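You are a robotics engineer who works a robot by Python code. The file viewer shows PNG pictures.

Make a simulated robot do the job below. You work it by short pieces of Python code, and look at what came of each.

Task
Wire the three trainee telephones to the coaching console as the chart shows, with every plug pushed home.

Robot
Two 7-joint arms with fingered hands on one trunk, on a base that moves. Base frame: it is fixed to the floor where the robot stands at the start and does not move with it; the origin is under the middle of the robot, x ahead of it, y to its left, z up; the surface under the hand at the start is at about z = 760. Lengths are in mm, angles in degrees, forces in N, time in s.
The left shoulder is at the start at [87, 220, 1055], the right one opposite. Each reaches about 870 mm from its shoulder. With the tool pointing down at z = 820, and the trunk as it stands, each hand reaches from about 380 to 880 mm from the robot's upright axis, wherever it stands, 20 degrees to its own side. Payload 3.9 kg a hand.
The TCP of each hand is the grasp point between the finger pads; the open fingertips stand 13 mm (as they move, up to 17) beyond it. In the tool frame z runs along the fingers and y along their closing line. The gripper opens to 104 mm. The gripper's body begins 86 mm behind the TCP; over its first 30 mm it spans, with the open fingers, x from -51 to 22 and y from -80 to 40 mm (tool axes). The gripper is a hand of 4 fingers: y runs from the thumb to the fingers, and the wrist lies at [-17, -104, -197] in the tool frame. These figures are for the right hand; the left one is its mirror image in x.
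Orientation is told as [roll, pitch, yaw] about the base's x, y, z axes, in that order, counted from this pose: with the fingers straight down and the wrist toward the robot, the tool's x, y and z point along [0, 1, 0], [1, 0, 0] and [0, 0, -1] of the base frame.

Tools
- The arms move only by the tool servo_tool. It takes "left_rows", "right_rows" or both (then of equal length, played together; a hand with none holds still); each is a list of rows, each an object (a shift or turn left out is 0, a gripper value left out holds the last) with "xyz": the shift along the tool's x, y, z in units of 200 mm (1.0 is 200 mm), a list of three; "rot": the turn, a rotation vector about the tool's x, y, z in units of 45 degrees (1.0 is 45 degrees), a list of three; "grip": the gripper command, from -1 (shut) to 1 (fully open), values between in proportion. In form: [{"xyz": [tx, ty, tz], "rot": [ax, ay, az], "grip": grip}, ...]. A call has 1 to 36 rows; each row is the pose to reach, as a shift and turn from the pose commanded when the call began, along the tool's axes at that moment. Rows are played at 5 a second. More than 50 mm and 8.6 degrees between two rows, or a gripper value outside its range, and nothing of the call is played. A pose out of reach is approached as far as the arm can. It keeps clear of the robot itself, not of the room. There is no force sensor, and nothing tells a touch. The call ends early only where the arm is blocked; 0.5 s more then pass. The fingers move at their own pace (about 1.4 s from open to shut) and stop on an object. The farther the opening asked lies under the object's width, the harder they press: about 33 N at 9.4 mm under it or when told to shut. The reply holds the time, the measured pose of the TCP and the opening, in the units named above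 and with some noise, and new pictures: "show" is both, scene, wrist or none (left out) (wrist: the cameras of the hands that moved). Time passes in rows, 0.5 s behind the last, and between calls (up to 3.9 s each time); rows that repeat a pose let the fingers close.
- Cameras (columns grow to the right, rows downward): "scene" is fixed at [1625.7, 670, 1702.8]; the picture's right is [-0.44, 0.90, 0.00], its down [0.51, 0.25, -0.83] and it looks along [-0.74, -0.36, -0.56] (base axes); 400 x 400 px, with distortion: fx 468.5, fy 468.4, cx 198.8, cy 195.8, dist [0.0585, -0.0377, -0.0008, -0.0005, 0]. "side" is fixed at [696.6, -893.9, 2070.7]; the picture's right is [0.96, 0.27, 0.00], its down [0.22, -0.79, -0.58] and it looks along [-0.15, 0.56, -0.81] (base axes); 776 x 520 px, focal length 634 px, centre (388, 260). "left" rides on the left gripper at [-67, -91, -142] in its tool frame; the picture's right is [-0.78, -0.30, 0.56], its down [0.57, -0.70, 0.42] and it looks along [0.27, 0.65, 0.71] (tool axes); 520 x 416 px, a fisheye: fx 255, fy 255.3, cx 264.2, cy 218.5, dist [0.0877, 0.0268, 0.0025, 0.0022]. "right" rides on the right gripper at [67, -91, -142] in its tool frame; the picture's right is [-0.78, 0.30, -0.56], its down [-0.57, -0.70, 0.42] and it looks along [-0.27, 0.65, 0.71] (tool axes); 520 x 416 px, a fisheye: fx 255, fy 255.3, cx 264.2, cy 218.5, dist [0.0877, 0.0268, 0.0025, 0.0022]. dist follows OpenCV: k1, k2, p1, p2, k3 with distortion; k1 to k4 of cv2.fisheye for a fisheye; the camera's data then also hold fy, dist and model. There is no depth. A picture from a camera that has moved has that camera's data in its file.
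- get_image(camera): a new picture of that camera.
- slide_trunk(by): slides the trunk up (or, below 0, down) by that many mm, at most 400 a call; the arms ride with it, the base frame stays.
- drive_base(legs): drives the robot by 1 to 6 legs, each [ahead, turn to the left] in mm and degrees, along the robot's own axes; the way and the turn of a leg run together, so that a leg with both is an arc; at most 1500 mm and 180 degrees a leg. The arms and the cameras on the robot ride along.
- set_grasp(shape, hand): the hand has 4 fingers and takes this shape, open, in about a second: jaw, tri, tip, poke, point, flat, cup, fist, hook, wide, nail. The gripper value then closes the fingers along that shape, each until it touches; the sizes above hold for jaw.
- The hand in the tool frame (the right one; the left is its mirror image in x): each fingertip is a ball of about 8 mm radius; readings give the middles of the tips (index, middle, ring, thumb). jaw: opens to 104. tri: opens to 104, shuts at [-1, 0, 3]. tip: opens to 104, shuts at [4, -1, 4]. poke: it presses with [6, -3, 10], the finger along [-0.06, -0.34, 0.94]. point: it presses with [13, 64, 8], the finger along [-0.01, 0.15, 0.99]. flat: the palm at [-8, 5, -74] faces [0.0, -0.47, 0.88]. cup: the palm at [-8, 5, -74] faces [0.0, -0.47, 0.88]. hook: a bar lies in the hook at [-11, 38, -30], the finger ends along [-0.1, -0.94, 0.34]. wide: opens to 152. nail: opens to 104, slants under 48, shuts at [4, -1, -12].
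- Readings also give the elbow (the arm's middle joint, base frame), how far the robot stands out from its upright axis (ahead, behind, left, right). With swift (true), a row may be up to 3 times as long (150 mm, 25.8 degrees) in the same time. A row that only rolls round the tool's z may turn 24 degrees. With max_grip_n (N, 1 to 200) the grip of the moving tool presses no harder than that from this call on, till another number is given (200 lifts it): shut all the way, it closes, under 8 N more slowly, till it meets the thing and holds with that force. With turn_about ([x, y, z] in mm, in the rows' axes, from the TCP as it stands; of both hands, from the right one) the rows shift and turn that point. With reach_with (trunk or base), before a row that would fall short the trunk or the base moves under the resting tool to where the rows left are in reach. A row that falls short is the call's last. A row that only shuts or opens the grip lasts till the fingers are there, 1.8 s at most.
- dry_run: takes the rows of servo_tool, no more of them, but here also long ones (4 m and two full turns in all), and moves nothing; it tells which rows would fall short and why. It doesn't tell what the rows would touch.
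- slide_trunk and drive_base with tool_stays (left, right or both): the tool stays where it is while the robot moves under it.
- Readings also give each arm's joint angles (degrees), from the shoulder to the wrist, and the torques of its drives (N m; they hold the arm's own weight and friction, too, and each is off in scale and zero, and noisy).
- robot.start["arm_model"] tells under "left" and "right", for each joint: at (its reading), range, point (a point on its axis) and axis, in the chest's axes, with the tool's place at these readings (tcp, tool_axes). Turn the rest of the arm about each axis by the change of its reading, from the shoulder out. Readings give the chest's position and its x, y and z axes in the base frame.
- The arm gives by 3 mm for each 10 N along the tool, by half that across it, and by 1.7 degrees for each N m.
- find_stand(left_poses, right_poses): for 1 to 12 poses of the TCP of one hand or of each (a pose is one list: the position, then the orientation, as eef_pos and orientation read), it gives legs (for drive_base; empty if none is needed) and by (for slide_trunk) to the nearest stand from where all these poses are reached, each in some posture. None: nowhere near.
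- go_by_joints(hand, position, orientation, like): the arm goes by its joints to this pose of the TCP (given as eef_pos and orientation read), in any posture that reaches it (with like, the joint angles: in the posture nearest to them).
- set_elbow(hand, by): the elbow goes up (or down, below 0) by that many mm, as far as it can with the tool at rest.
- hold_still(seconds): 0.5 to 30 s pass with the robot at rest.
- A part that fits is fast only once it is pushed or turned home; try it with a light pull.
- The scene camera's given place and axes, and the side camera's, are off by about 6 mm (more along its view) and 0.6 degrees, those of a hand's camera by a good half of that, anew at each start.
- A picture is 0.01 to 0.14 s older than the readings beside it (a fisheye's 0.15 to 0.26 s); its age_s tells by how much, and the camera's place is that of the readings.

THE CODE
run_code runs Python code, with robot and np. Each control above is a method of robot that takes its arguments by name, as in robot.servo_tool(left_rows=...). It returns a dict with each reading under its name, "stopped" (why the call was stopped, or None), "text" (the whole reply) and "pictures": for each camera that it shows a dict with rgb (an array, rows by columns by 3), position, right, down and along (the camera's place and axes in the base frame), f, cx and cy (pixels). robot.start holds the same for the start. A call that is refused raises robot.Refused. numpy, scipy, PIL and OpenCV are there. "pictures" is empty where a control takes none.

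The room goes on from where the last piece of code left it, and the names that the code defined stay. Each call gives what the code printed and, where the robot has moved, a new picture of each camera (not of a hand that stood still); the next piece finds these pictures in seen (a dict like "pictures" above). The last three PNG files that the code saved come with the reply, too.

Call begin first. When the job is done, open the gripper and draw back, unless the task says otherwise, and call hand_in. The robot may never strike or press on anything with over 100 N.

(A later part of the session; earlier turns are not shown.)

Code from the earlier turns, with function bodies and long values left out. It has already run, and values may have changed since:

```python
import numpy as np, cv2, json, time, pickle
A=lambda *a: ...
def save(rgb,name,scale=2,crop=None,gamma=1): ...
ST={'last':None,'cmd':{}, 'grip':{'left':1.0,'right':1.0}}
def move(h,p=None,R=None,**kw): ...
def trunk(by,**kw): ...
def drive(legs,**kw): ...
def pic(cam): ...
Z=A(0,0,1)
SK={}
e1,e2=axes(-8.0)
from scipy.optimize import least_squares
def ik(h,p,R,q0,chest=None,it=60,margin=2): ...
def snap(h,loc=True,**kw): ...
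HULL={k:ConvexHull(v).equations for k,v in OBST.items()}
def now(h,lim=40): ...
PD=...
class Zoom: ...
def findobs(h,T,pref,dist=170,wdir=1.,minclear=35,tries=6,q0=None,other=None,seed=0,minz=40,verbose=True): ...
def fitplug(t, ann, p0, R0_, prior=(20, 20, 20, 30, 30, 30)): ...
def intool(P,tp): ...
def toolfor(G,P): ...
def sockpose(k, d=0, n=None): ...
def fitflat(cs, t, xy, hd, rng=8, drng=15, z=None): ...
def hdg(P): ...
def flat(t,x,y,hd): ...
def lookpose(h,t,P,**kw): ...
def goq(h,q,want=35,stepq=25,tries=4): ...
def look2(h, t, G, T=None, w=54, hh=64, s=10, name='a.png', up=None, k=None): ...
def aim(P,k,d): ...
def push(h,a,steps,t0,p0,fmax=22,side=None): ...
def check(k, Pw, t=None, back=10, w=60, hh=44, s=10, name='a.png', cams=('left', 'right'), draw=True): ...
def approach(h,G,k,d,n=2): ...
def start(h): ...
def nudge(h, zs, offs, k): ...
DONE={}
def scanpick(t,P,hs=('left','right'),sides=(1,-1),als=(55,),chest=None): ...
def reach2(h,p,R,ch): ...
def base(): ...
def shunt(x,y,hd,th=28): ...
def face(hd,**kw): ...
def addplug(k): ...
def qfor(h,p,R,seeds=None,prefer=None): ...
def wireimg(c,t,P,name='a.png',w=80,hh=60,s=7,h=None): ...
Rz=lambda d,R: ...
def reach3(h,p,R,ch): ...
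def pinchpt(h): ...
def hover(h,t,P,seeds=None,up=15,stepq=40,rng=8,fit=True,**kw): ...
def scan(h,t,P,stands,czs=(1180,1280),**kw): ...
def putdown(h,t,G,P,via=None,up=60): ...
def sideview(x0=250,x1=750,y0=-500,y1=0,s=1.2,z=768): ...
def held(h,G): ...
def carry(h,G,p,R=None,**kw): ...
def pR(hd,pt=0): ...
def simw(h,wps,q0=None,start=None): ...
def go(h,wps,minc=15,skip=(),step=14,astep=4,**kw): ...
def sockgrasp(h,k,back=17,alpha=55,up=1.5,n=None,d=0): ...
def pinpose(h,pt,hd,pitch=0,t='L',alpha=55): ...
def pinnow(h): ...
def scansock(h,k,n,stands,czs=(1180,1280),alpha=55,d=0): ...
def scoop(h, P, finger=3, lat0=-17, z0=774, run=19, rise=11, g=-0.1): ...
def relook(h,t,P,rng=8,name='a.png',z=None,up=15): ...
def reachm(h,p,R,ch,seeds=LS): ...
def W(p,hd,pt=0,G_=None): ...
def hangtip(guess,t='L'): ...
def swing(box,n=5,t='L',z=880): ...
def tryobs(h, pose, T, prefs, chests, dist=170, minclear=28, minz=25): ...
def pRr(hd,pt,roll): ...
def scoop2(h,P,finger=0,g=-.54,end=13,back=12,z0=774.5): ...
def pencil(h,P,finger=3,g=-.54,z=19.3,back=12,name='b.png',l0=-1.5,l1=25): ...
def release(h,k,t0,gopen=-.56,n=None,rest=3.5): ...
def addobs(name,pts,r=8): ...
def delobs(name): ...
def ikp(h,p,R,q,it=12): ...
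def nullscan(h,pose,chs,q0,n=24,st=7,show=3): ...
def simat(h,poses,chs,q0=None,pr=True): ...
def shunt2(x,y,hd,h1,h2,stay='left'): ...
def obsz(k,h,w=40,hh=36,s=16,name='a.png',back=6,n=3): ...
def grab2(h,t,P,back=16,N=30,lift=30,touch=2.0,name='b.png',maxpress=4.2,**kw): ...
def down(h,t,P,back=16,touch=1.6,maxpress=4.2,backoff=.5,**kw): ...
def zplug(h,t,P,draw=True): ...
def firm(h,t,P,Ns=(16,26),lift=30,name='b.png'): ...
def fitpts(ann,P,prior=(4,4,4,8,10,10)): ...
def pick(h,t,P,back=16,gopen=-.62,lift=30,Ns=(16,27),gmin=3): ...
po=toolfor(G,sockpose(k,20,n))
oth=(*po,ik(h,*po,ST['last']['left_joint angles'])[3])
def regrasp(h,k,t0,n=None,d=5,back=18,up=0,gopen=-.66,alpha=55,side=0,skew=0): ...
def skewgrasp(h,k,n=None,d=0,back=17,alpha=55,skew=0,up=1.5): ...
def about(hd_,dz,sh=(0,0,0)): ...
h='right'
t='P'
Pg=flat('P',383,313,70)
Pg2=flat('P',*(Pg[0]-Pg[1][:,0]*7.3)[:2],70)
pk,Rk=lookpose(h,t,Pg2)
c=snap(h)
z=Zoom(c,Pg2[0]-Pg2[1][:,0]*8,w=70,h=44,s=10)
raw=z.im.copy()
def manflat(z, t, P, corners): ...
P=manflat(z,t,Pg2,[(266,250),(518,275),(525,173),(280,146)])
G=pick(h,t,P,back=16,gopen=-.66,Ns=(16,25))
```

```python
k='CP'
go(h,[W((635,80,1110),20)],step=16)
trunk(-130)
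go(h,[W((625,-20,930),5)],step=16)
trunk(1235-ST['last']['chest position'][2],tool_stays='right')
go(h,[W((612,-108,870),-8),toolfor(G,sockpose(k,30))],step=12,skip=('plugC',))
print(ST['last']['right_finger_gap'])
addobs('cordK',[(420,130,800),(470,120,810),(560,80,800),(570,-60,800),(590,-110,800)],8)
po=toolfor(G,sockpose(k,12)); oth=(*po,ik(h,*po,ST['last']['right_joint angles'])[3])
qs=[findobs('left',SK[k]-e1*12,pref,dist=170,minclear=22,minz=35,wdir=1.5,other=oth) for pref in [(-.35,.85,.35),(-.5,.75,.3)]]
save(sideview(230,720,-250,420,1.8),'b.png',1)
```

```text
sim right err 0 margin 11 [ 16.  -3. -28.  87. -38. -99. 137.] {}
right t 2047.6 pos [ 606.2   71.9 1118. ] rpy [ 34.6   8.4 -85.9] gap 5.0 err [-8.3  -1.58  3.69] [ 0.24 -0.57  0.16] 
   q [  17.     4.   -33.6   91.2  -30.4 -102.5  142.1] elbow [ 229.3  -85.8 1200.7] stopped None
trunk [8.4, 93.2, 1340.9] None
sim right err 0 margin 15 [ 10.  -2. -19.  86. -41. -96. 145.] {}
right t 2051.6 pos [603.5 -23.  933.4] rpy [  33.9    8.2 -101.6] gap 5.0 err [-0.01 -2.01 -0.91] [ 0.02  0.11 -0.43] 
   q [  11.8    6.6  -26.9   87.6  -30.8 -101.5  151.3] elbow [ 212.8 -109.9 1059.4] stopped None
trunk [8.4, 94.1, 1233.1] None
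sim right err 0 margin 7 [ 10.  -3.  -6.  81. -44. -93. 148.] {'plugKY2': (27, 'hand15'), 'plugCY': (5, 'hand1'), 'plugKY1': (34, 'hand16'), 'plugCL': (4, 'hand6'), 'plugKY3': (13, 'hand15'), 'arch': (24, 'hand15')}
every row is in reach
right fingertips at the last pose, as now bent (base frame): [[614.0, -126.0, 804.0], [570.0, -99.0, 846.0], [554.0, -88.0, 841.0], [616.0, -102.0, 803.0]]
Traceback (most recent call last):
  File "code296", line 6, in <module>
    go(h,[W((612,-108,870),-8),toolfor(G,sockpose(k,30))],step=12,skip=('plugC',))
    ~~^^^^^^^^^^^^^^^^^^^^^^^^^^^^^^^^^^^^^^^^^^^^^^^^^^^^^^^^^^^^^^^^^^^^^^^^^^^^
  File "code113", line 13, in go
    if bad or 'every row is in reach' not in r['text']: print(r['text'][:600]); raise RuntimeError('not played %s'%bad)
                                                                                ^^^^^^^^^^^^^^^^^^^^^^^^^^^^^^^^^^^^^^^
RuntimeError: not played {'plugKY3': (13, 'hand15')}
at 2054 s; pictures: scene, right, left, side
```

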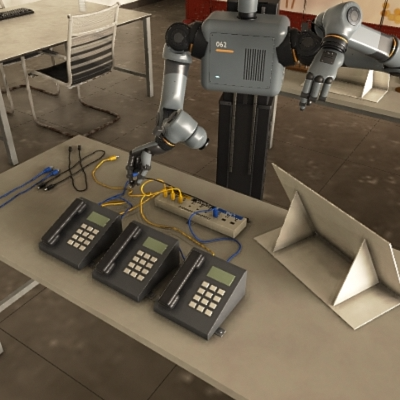

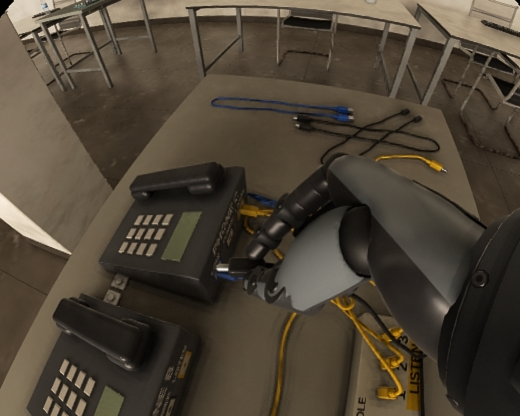

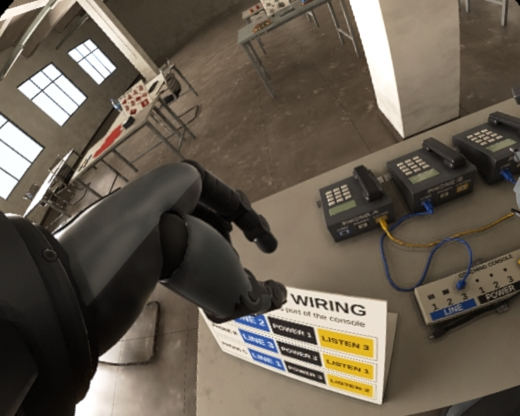

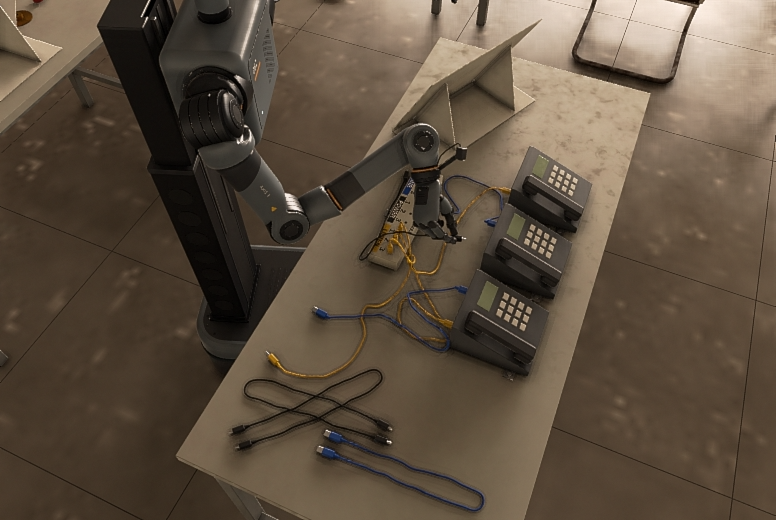

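```python
import inspect
cs=pic('side'); c2=pic('scene'); cr=pic('right')
save(cs['rgb'],'a.png',scale=2.4,gamma=.8); save(cr['rgb'],'b.png',scale=2.4,gamma=.7); save(c2['rgb'],'c.png',scale=3,gamma=.8)
print(G); print(DONE.keys()); print(HULL.keys() if hasattr(HULL,'keys') else type(HULL))
```

```text
(array([14.53, -4.46, 15.83]), array([[ 0.77, -0.31,  0.55],
       [-0.28, -0.95, -0.14],
       [ 0.57, -0.04, -0.82]]))
dict_keys(['CY', 'KY2', 'KY1', 'BL', 'KL3', 'AY', 'CL', 'KY3'])
dict_keys(['chart', 'console', 'phoneA', 'hsA', 'phoneB', 'hsB', 'phoneC', 'hsC', 'plugKY2', 'plugCY', 'plugKY1', 'plugBL', 'plugKL3', 'plugAY', 'plugCL', 'plugKY3', 'arch'])
at 2054 s; pictures: a.png, b.png, c.png
```

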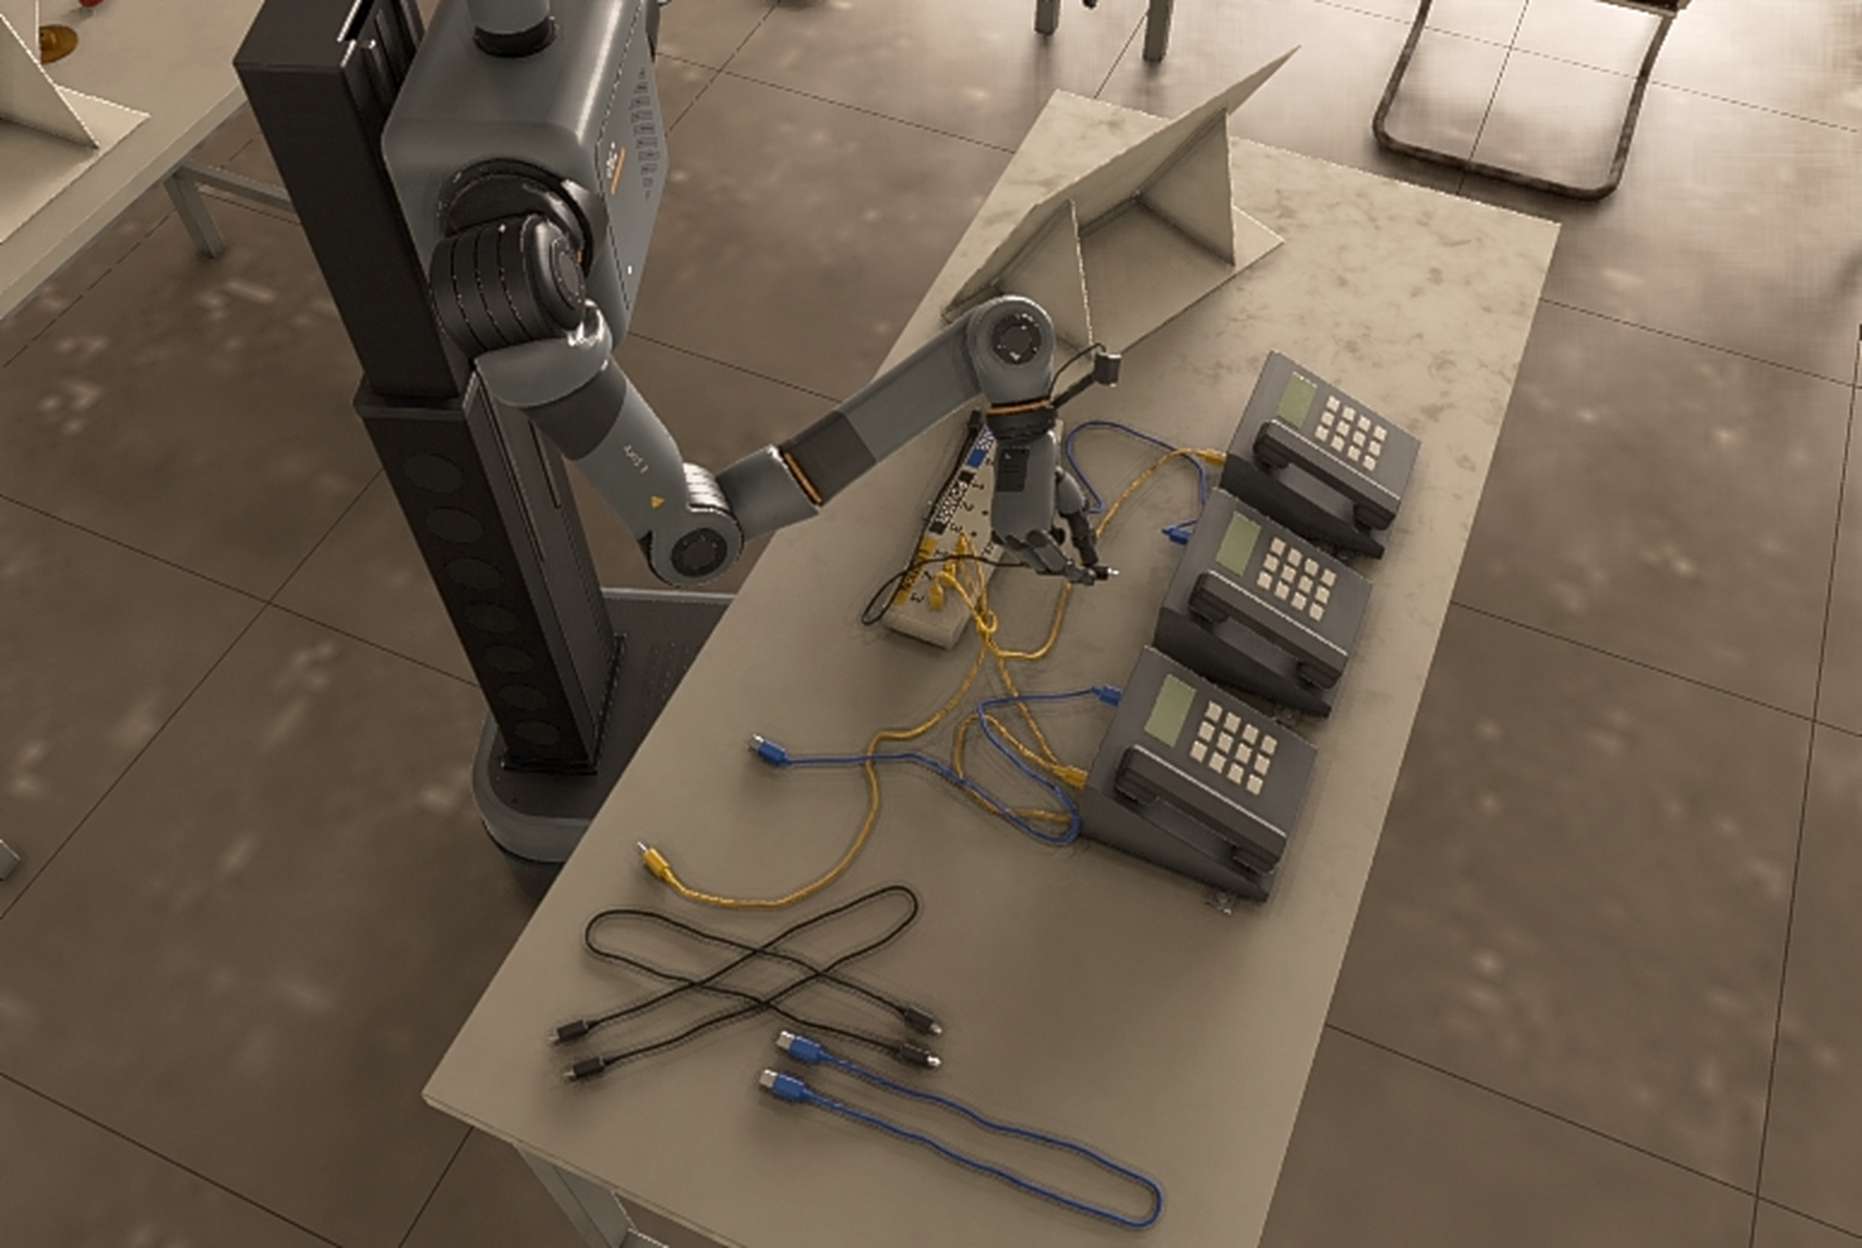

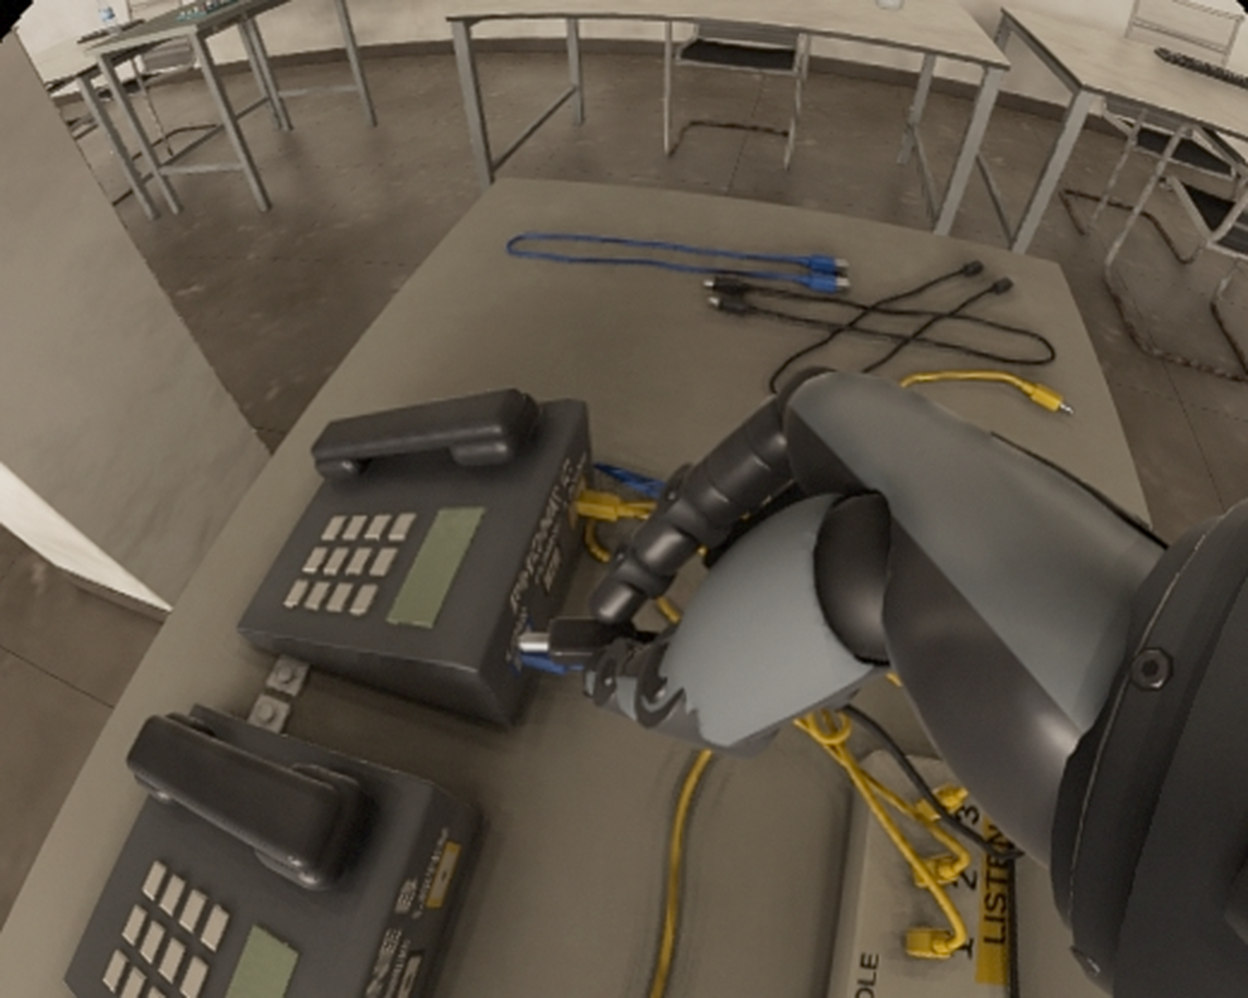

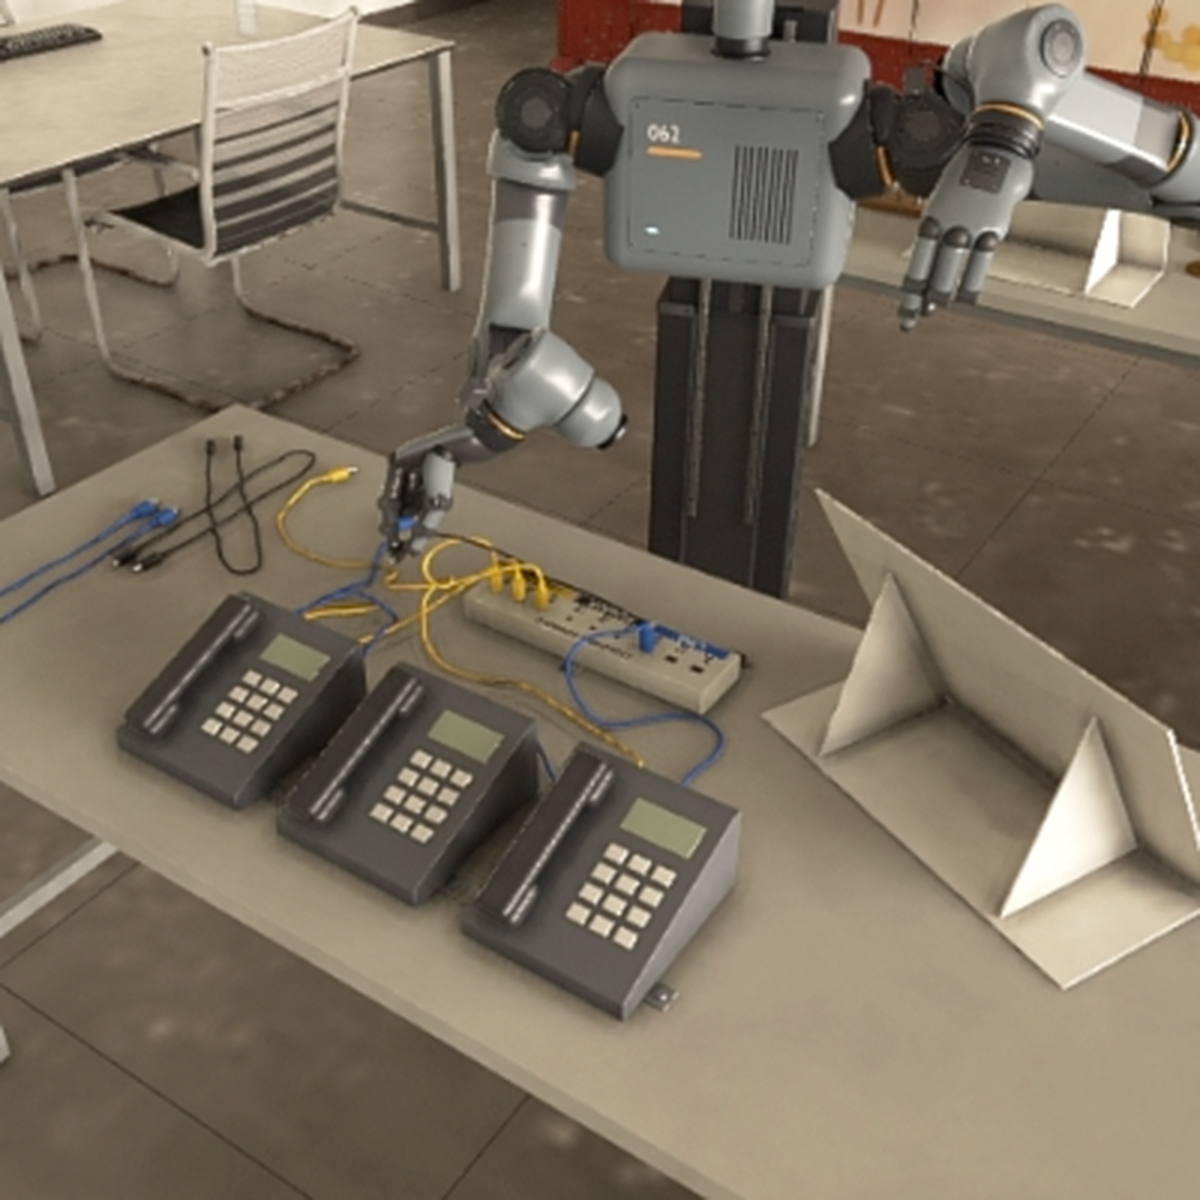

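```python
h='right';t='P';k='CP'
go(h,[W((615,-108,870),-8),toolfor(G,sockpose(k,23))],skip=('plugC',),minc=14)
cs=pic('side'); cr=snap('right')
save(cs['rgb'],'a.png',scale=4,crop=(300,130,560,380),gamma=.7); save(cr['rgb'],'b.png',scale=2.4,gamma=.7)
print(held(h,G), SK[k])
```

```text
sim right err 0 margin 7 [ 11.  -3.  -5.  80. -44. -93. 148.] {'phoneC': (29, 'hand5'), 'plugKY2': (27, 'hand15'), 'plugCY': (5, 'hand1'), 'plugKY1': (34, 'hand16'), 'plugCL': (4, 'hand6'), 'plugKY3': (20, 'hand15'), 'arch': (28, 'hand15')}
right t 2057.0 pos [ 616.4 -116.   804.5] rpy [  34.2    8.1 -114. ] gap 5.0 err [-0.34 -1.81 -0.01] [-0.17 -0.13  0.12] 
   q [ 11.6   8.9 -17.3  81.9 -29.6 -98.9 155.5] elbow [ 217.2 -123.4  959.8] stopped None
no sockets seen
(array([ 637.91, -118.06,  800.2 ]), array([[ 0.99,  0.14,  0.  ],
       [-0.14,  0.99,  0.  ],
       [ 0.  ,  0.  ,  1.  ]])) [ 660.68 -121.26  800.2 ]
at 2058 s; pictures: scene, right, side, a.png, b.png
```

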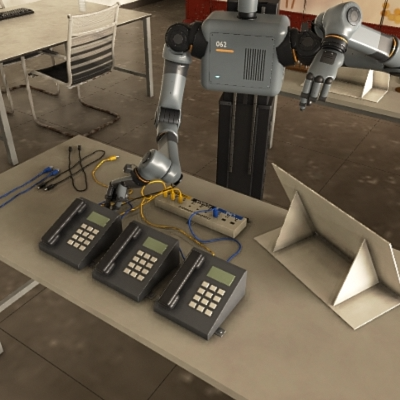

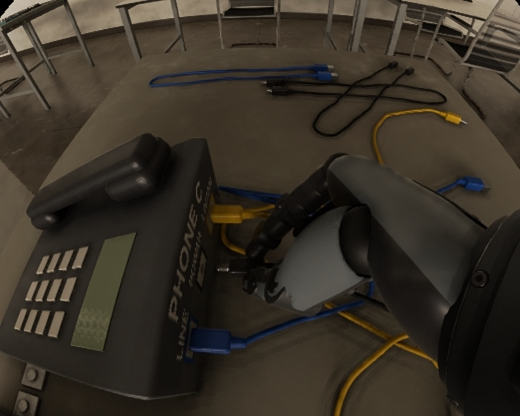

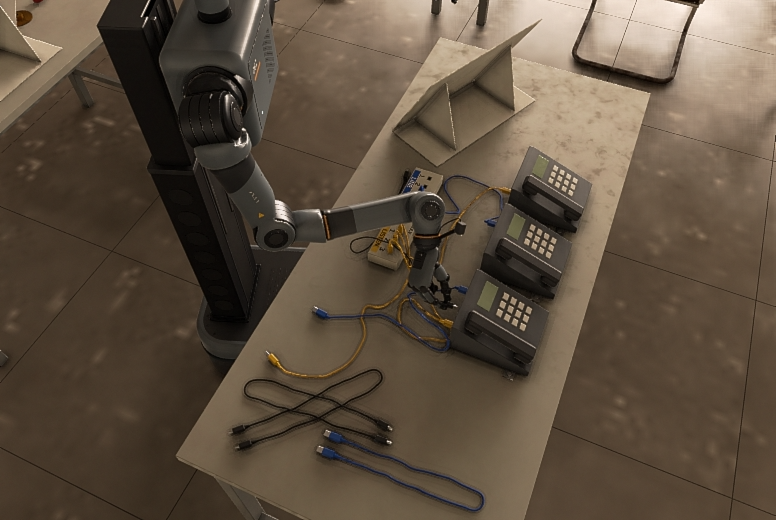

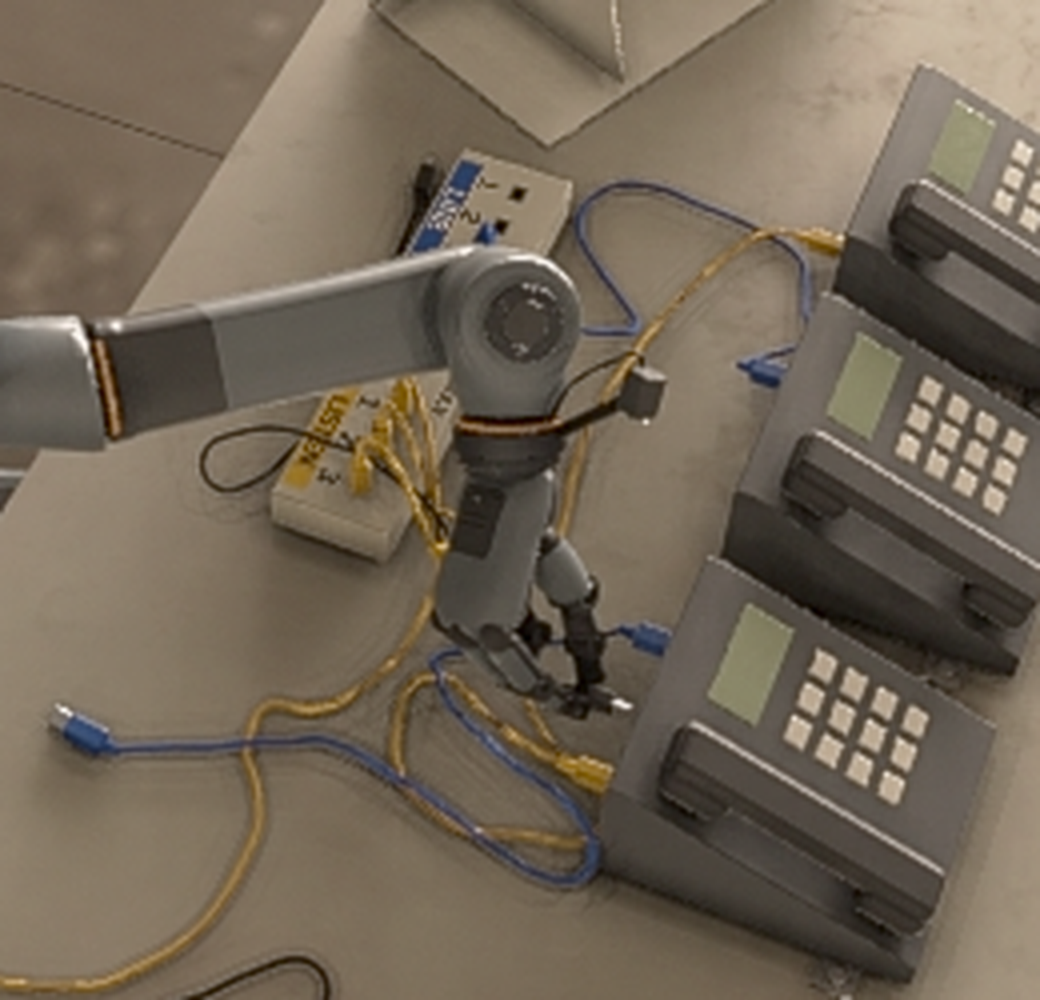

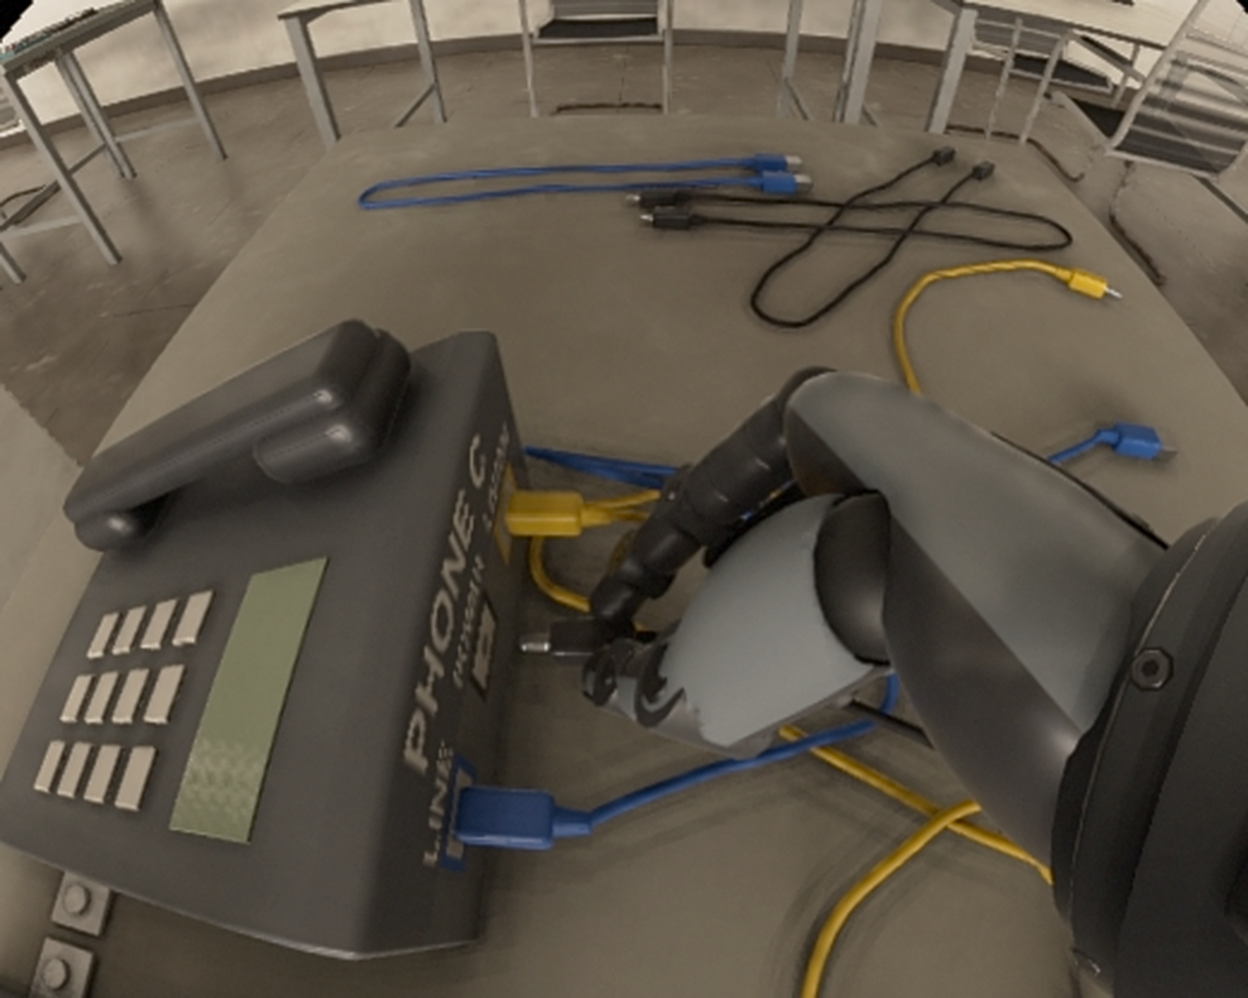

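```python
print(ST.keys())
T=SK[k]-e1*15
for pref in [(-.35,.85,.35),(-.25,.95,.15),(-.15,.95,.3)]:
    r=findobs('left',T,pref,dist=170,minclear=22,minz=35,wdir=1.5)
    print(pref,r if not isinstance(r,tuple) else [np.round(x) if hasattr(x,'shape') else x for x in r])
```

```text
dict_keys(['last', 'cmd', 'grip'])
obs left cost 4.6 q [ 34.  14. -55.  77.  22.  -6.  -5.] cam [485. 139. 911.] d 324 dir [-0.5   0.8   0.34] pix [414. 162.] {'chart': (48, 'fore'), 'phoneB': (26, 'hand5'), 'hsB': (28, 'hand0'), 'plugKY1': (49, 'hand18'), 'plugKL3': (27, 'hand18'), 'other': (33, 'hand4/hand17')}
(-0.35, 0.85, 0.35) [ 33.91  14.25 -54.92  76.57  21.64  -5.58  -4.96]
obs left cost 8.7 q [ 33.  20. -57.  82.   5. -33.  42.] cam [479. 137. 945.] d 338 dir [-0.49  0.76  0.43] pix [444. 102.] {'chart': (42, 'hand17'), 'phoneB': (30, 'hand11'), 'hsB': (48, 'hand2'), 'plugBL': (26, 'hand0'), 'plugKL3': (36, 'hand8')}
(-0.25, 0.95, 0.15) [ 32.96  19.57 -57.1   82.45   4.68 -33.05  41.53]
obs left cost 7.4 q [ 38.  10. -50.  78.  30. -62.  91.] cam [ 587.  117. 1022.] d 329 dir [-0.18  0.72  0.67] pix [455. 277.] {'phoneB': (38, 'hand2'), 'plugBL': (26, 'hand9'), 'plugKL3': (38, 'hand15'), 'other': (46, 'hand18/hand17')}
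(-0.15, 0.95, 0.3) [ 37.55  10.02 -49.62  78.48  29.63 -62.46  91.07]
at 2058 s; pictures: none, as the robot has not moved
```

```python
q=findobs('left',T,(-.35,.85,.35),dist=170,minclear=24,minz=40,wdir=1.5)
r=goq('left',q,want=22)
out=look2(h,t,G,T=SK[k]-e1*22,w=66,hh=48,s=10)
print(type(out), [type(o) for o in out])
```

```text
obs left cost 5.5 q [ 31.  11. -52.  76.  27. -17.   3.] cam [475. 127. 913.] d 320 dir [-0.53  0.77  0.35] pix [389. 156.] {'chart': (48, 'hand17'), 'phoneB': (26, 'hand9'), 'hsB': (31, 'hand11'), 'plugKY1': (35, 'hand18'), 'plugBL': (37, 'hand6'), 'plugKL3': (29, 'hand15'), 'arch': (48, 'hand18')}
off plan [ 45.  45. -24. 117.  54. -64.  41.] [58.0, 64.8, -44.3, 118.5, 61.6, -45.9, 53.0]
off plan [ 62.  42. -41. 111.  62. -40.  36.] [79.3, 56.4, -64.9, 111.7, 61.8, -21.3, 51.8]
off plan [ 70.  14. -51.  90.  61. -27.  40.] [81.4, 22.9, -66.9, 89.4, 56.7, -12.9, 59.7]
goq vias 1 clear 22
left t 2069.2 pos [640.   80.  838.9] rpy [  2.  -32.2 -41.1] gap 20.1 err [ 0.81 -0.88 -0.74] [ 0.03 -0.11  0.09] 
   q [ 31.2  11.3 -52.4  75.3  25.1 -16.1   5. ] elbow [196.5 379.9 997.1] stopped None
left clear {'phoneB': (25, 'hand11'), 'plugKL3': (28, 'hand15')}
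no sockets seen
loc left ['BY', 'CP'] shift [-1.    0.09  0.59] [ 0.07  0.02 -0.07] rms 0.02
pred left {'tip': [280.0, 202.0], 'base': [353.0, 225.0], 'rear': [550.0, 286.0], 'boot': [634.0, 313.0]}
pred right {'tip': [424.0, 265.0], 'base': [326.0, 271.0], 'rear': [75.0, 288.0], 'boot': [-29.0, 295.0]}
<class 'tuple'> [<class 'Zoom'>, <class 'Zoom'>, <class 'tuple'>, <class 'tuple'>]
at 2070 s; pictures: scene, left, side, a.png
```

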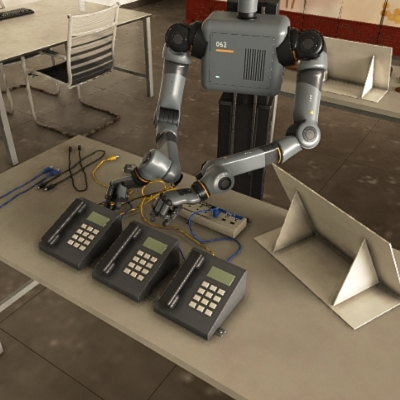

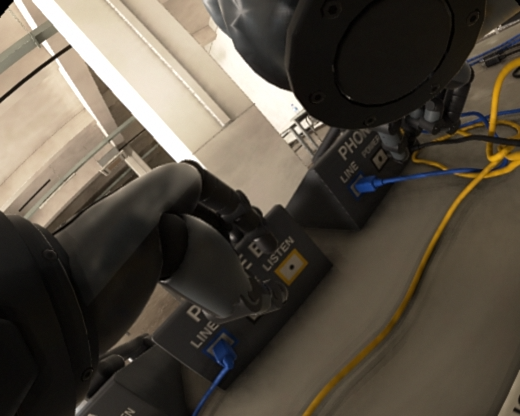

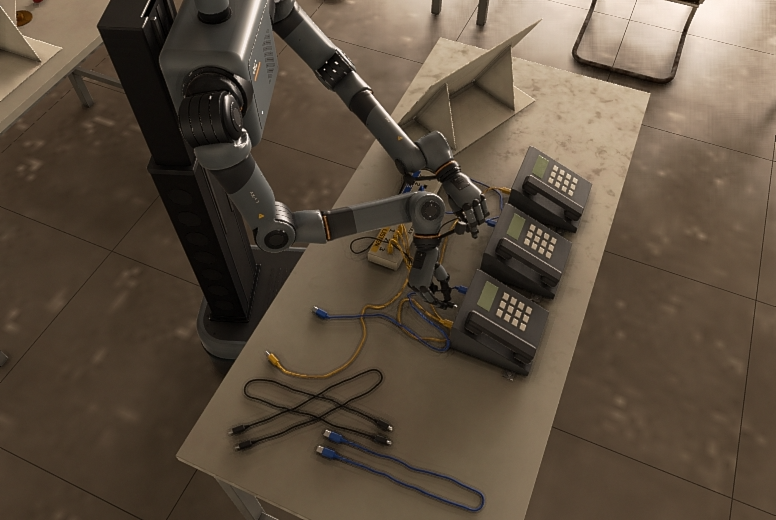

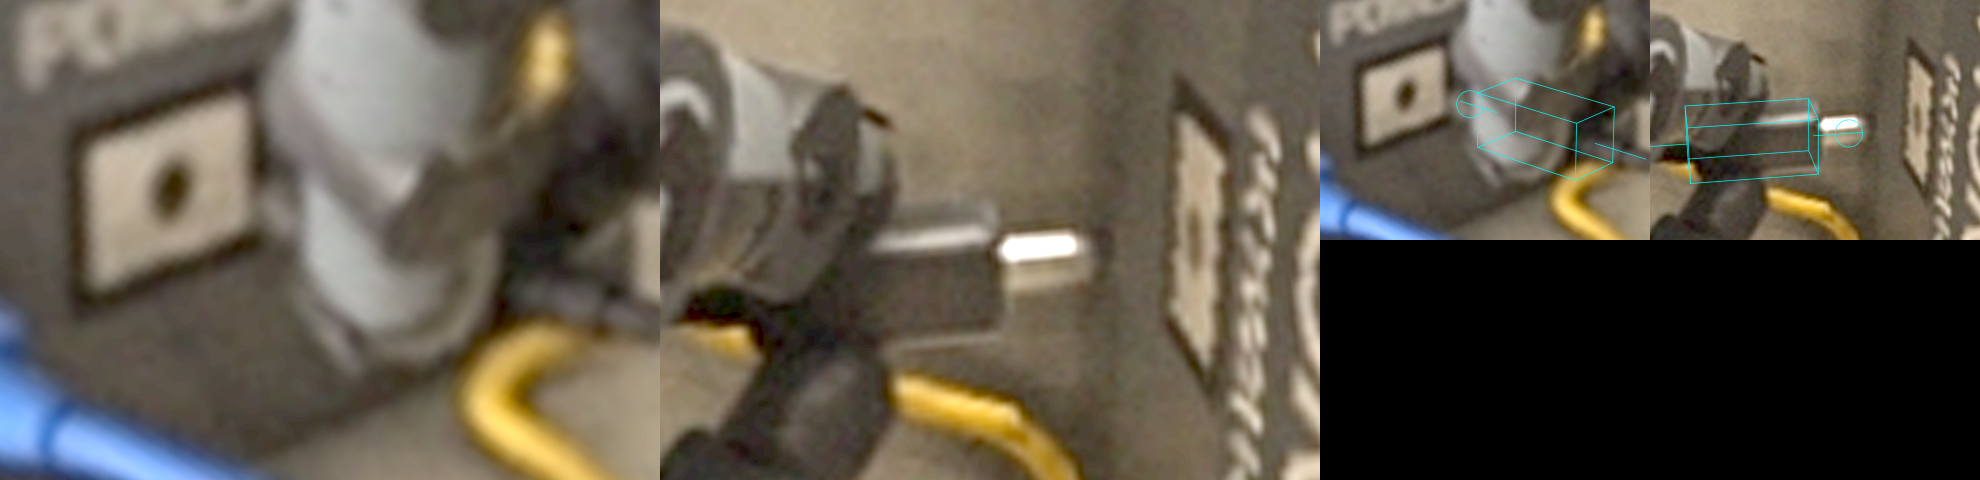

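```python
zl,zr,P,tp=out
P1=fitplug(t,[(zr,'tip',430,260),(zr,'base',338,265),(zl,'tip',277,204),(zl,'boot',630,315)],*P,prior=(3,3,3,5,5,5))
print(P1)
P1=P1[:2]
G=intool(P1,tp); print(G)
Pw=approach(h,G,k,13)
zs=check(k,Pw)
```

```text
fit dx [ 0.84  0.03 -0.54  0.   -0.1   0.68] res mm [ 0.1  0.1 -0.4  0.3 -0.4  0.1 -0.1  0. ]
(array([ 638.85, -121.23,  800.51]), array([[ 0.99,  0.12, -0.  ],
       [-0.12,  0.99,  0.  ],
       [ 0.  , -0.  ,  1.  ]]))
(array([14.87, -4.64, 16.74]), array([[ 0.77, -0.32,  0.55],
       [-0.29, -0.95, -0.14],
       [ 0.57, -0.05, -0.82]]))
servo d [ 8.97  1.69 -0.32] [ 0.01  0.1  -0.86]
not localised
at 2073 s; pictures: scene, right, side, a.png
```

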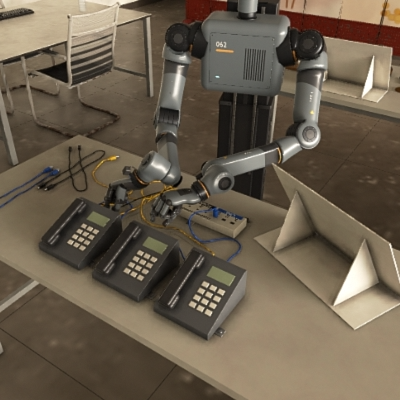

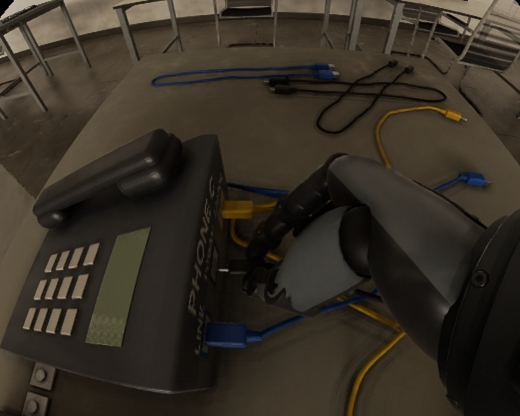

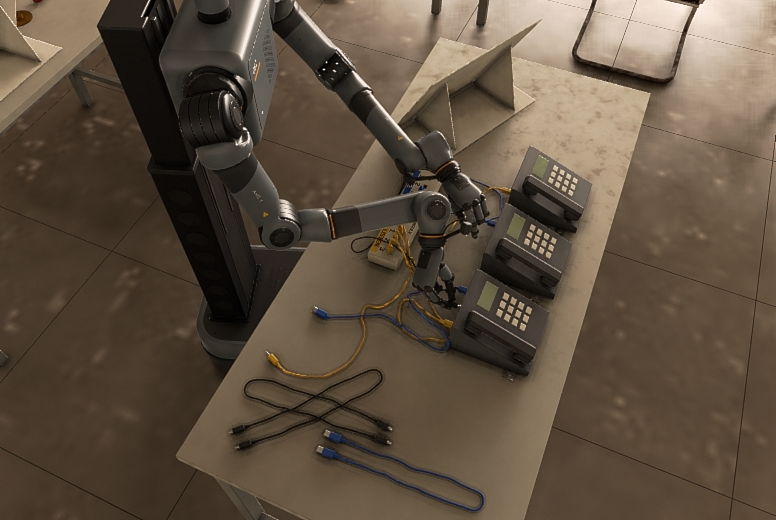

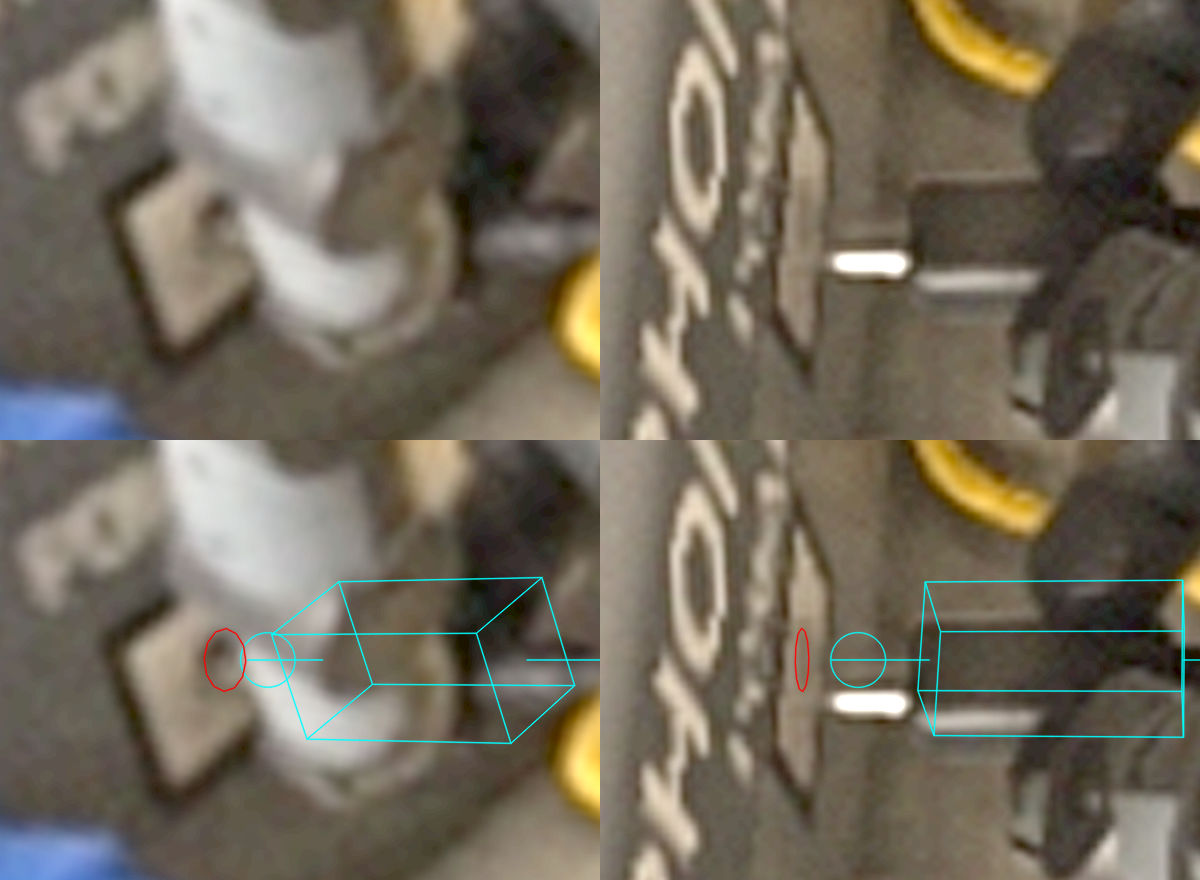

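```python
nudge(h,zs,[9,31],k)
zs=check(k,Pw,draw=True)
print(now(h) if 'now' in globals() else '')
```

```text
nudge [-0.53 -3.8  -0.96]
right clear {'phoneC': (19, 'hand5'), 'hsC': (33, 'hand5'), 'plugKY2': (30, 'hand15'), 'plugCY': (4, 'hand1'), 'plugKY1': (32, 'hand16'), 'plugCL': (5, 'hand6'), 'plugKY3': (30, 'hand15'), 'arch': (34, 'hand15')}
None
at 2075 s; pictures: scene, side, a.png
```

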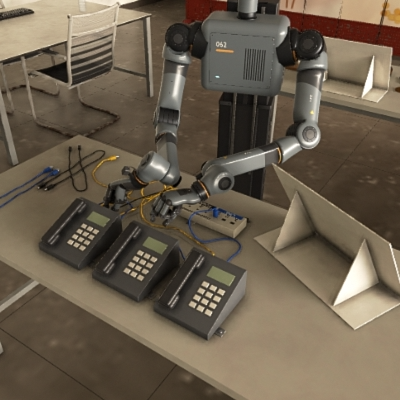

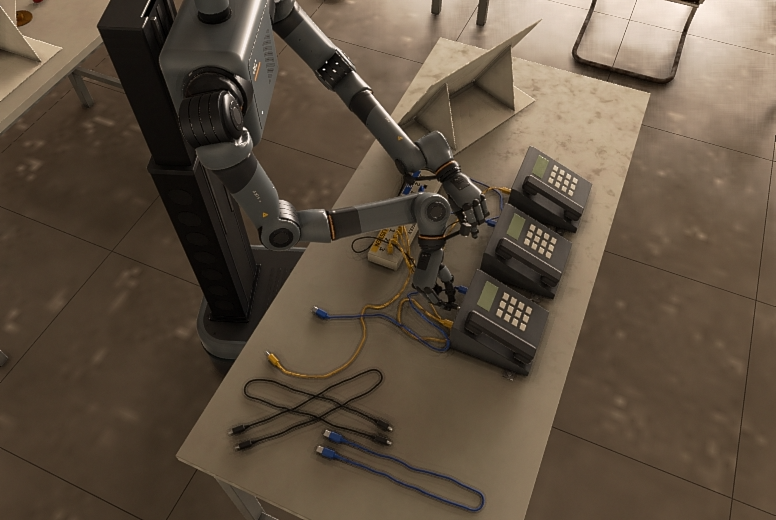

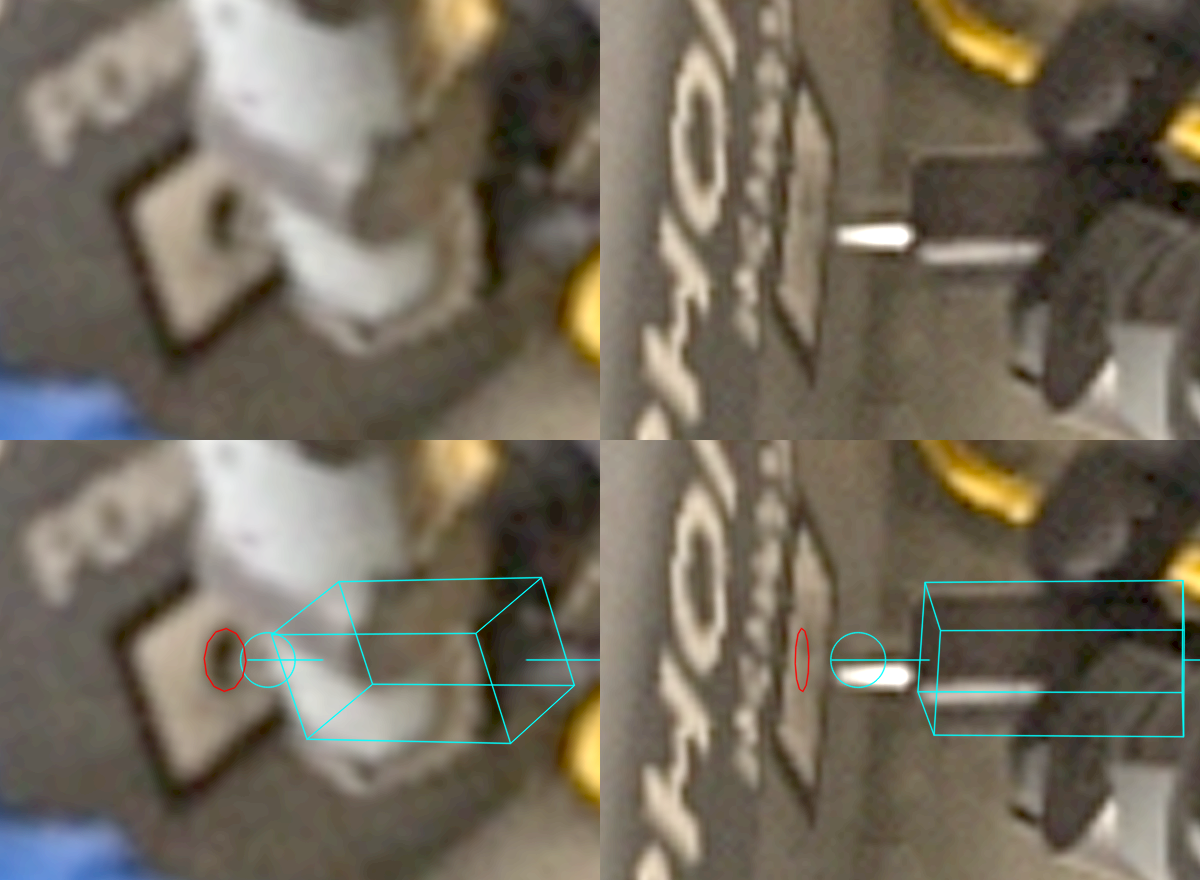

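```python
nudge(h,zs,[3,4],k)
t0,p0=start(h)
push(h,e1,[1.5,1.5,1.5,1.5,1.5,1.5],t0,p0,fmax=4.5)
zs=check(k,sockpose(k,5))
```

```text
nudge [-0.05 -0.37  0.15]
cmd 1.5 meas 1.6 side [ 0.2  1.1 -0.5] F [ 0. -0.  0.] gap 6.0
cmd 3.0 meas 2.7 side [ 0.2  1.3 -0.2] F [-1.  0.  0.] gap 6.1
cmd 4.5 meas 3.6 side [ 0.   0.1 -0.5] F [-2. -0.  1.] gap 6.1
cmd 6.0 meas 4.0 side [0.1 0.5 0.3] F [-4.  0.  1.] gap 5.3
cmd 7.5 meas 6.2 side [ 0.1  0.8 -0.2] F [-5. -0.  1.] gap 4.4
force limit
at 2080 s; pictures: scene, right, side, a.png
```

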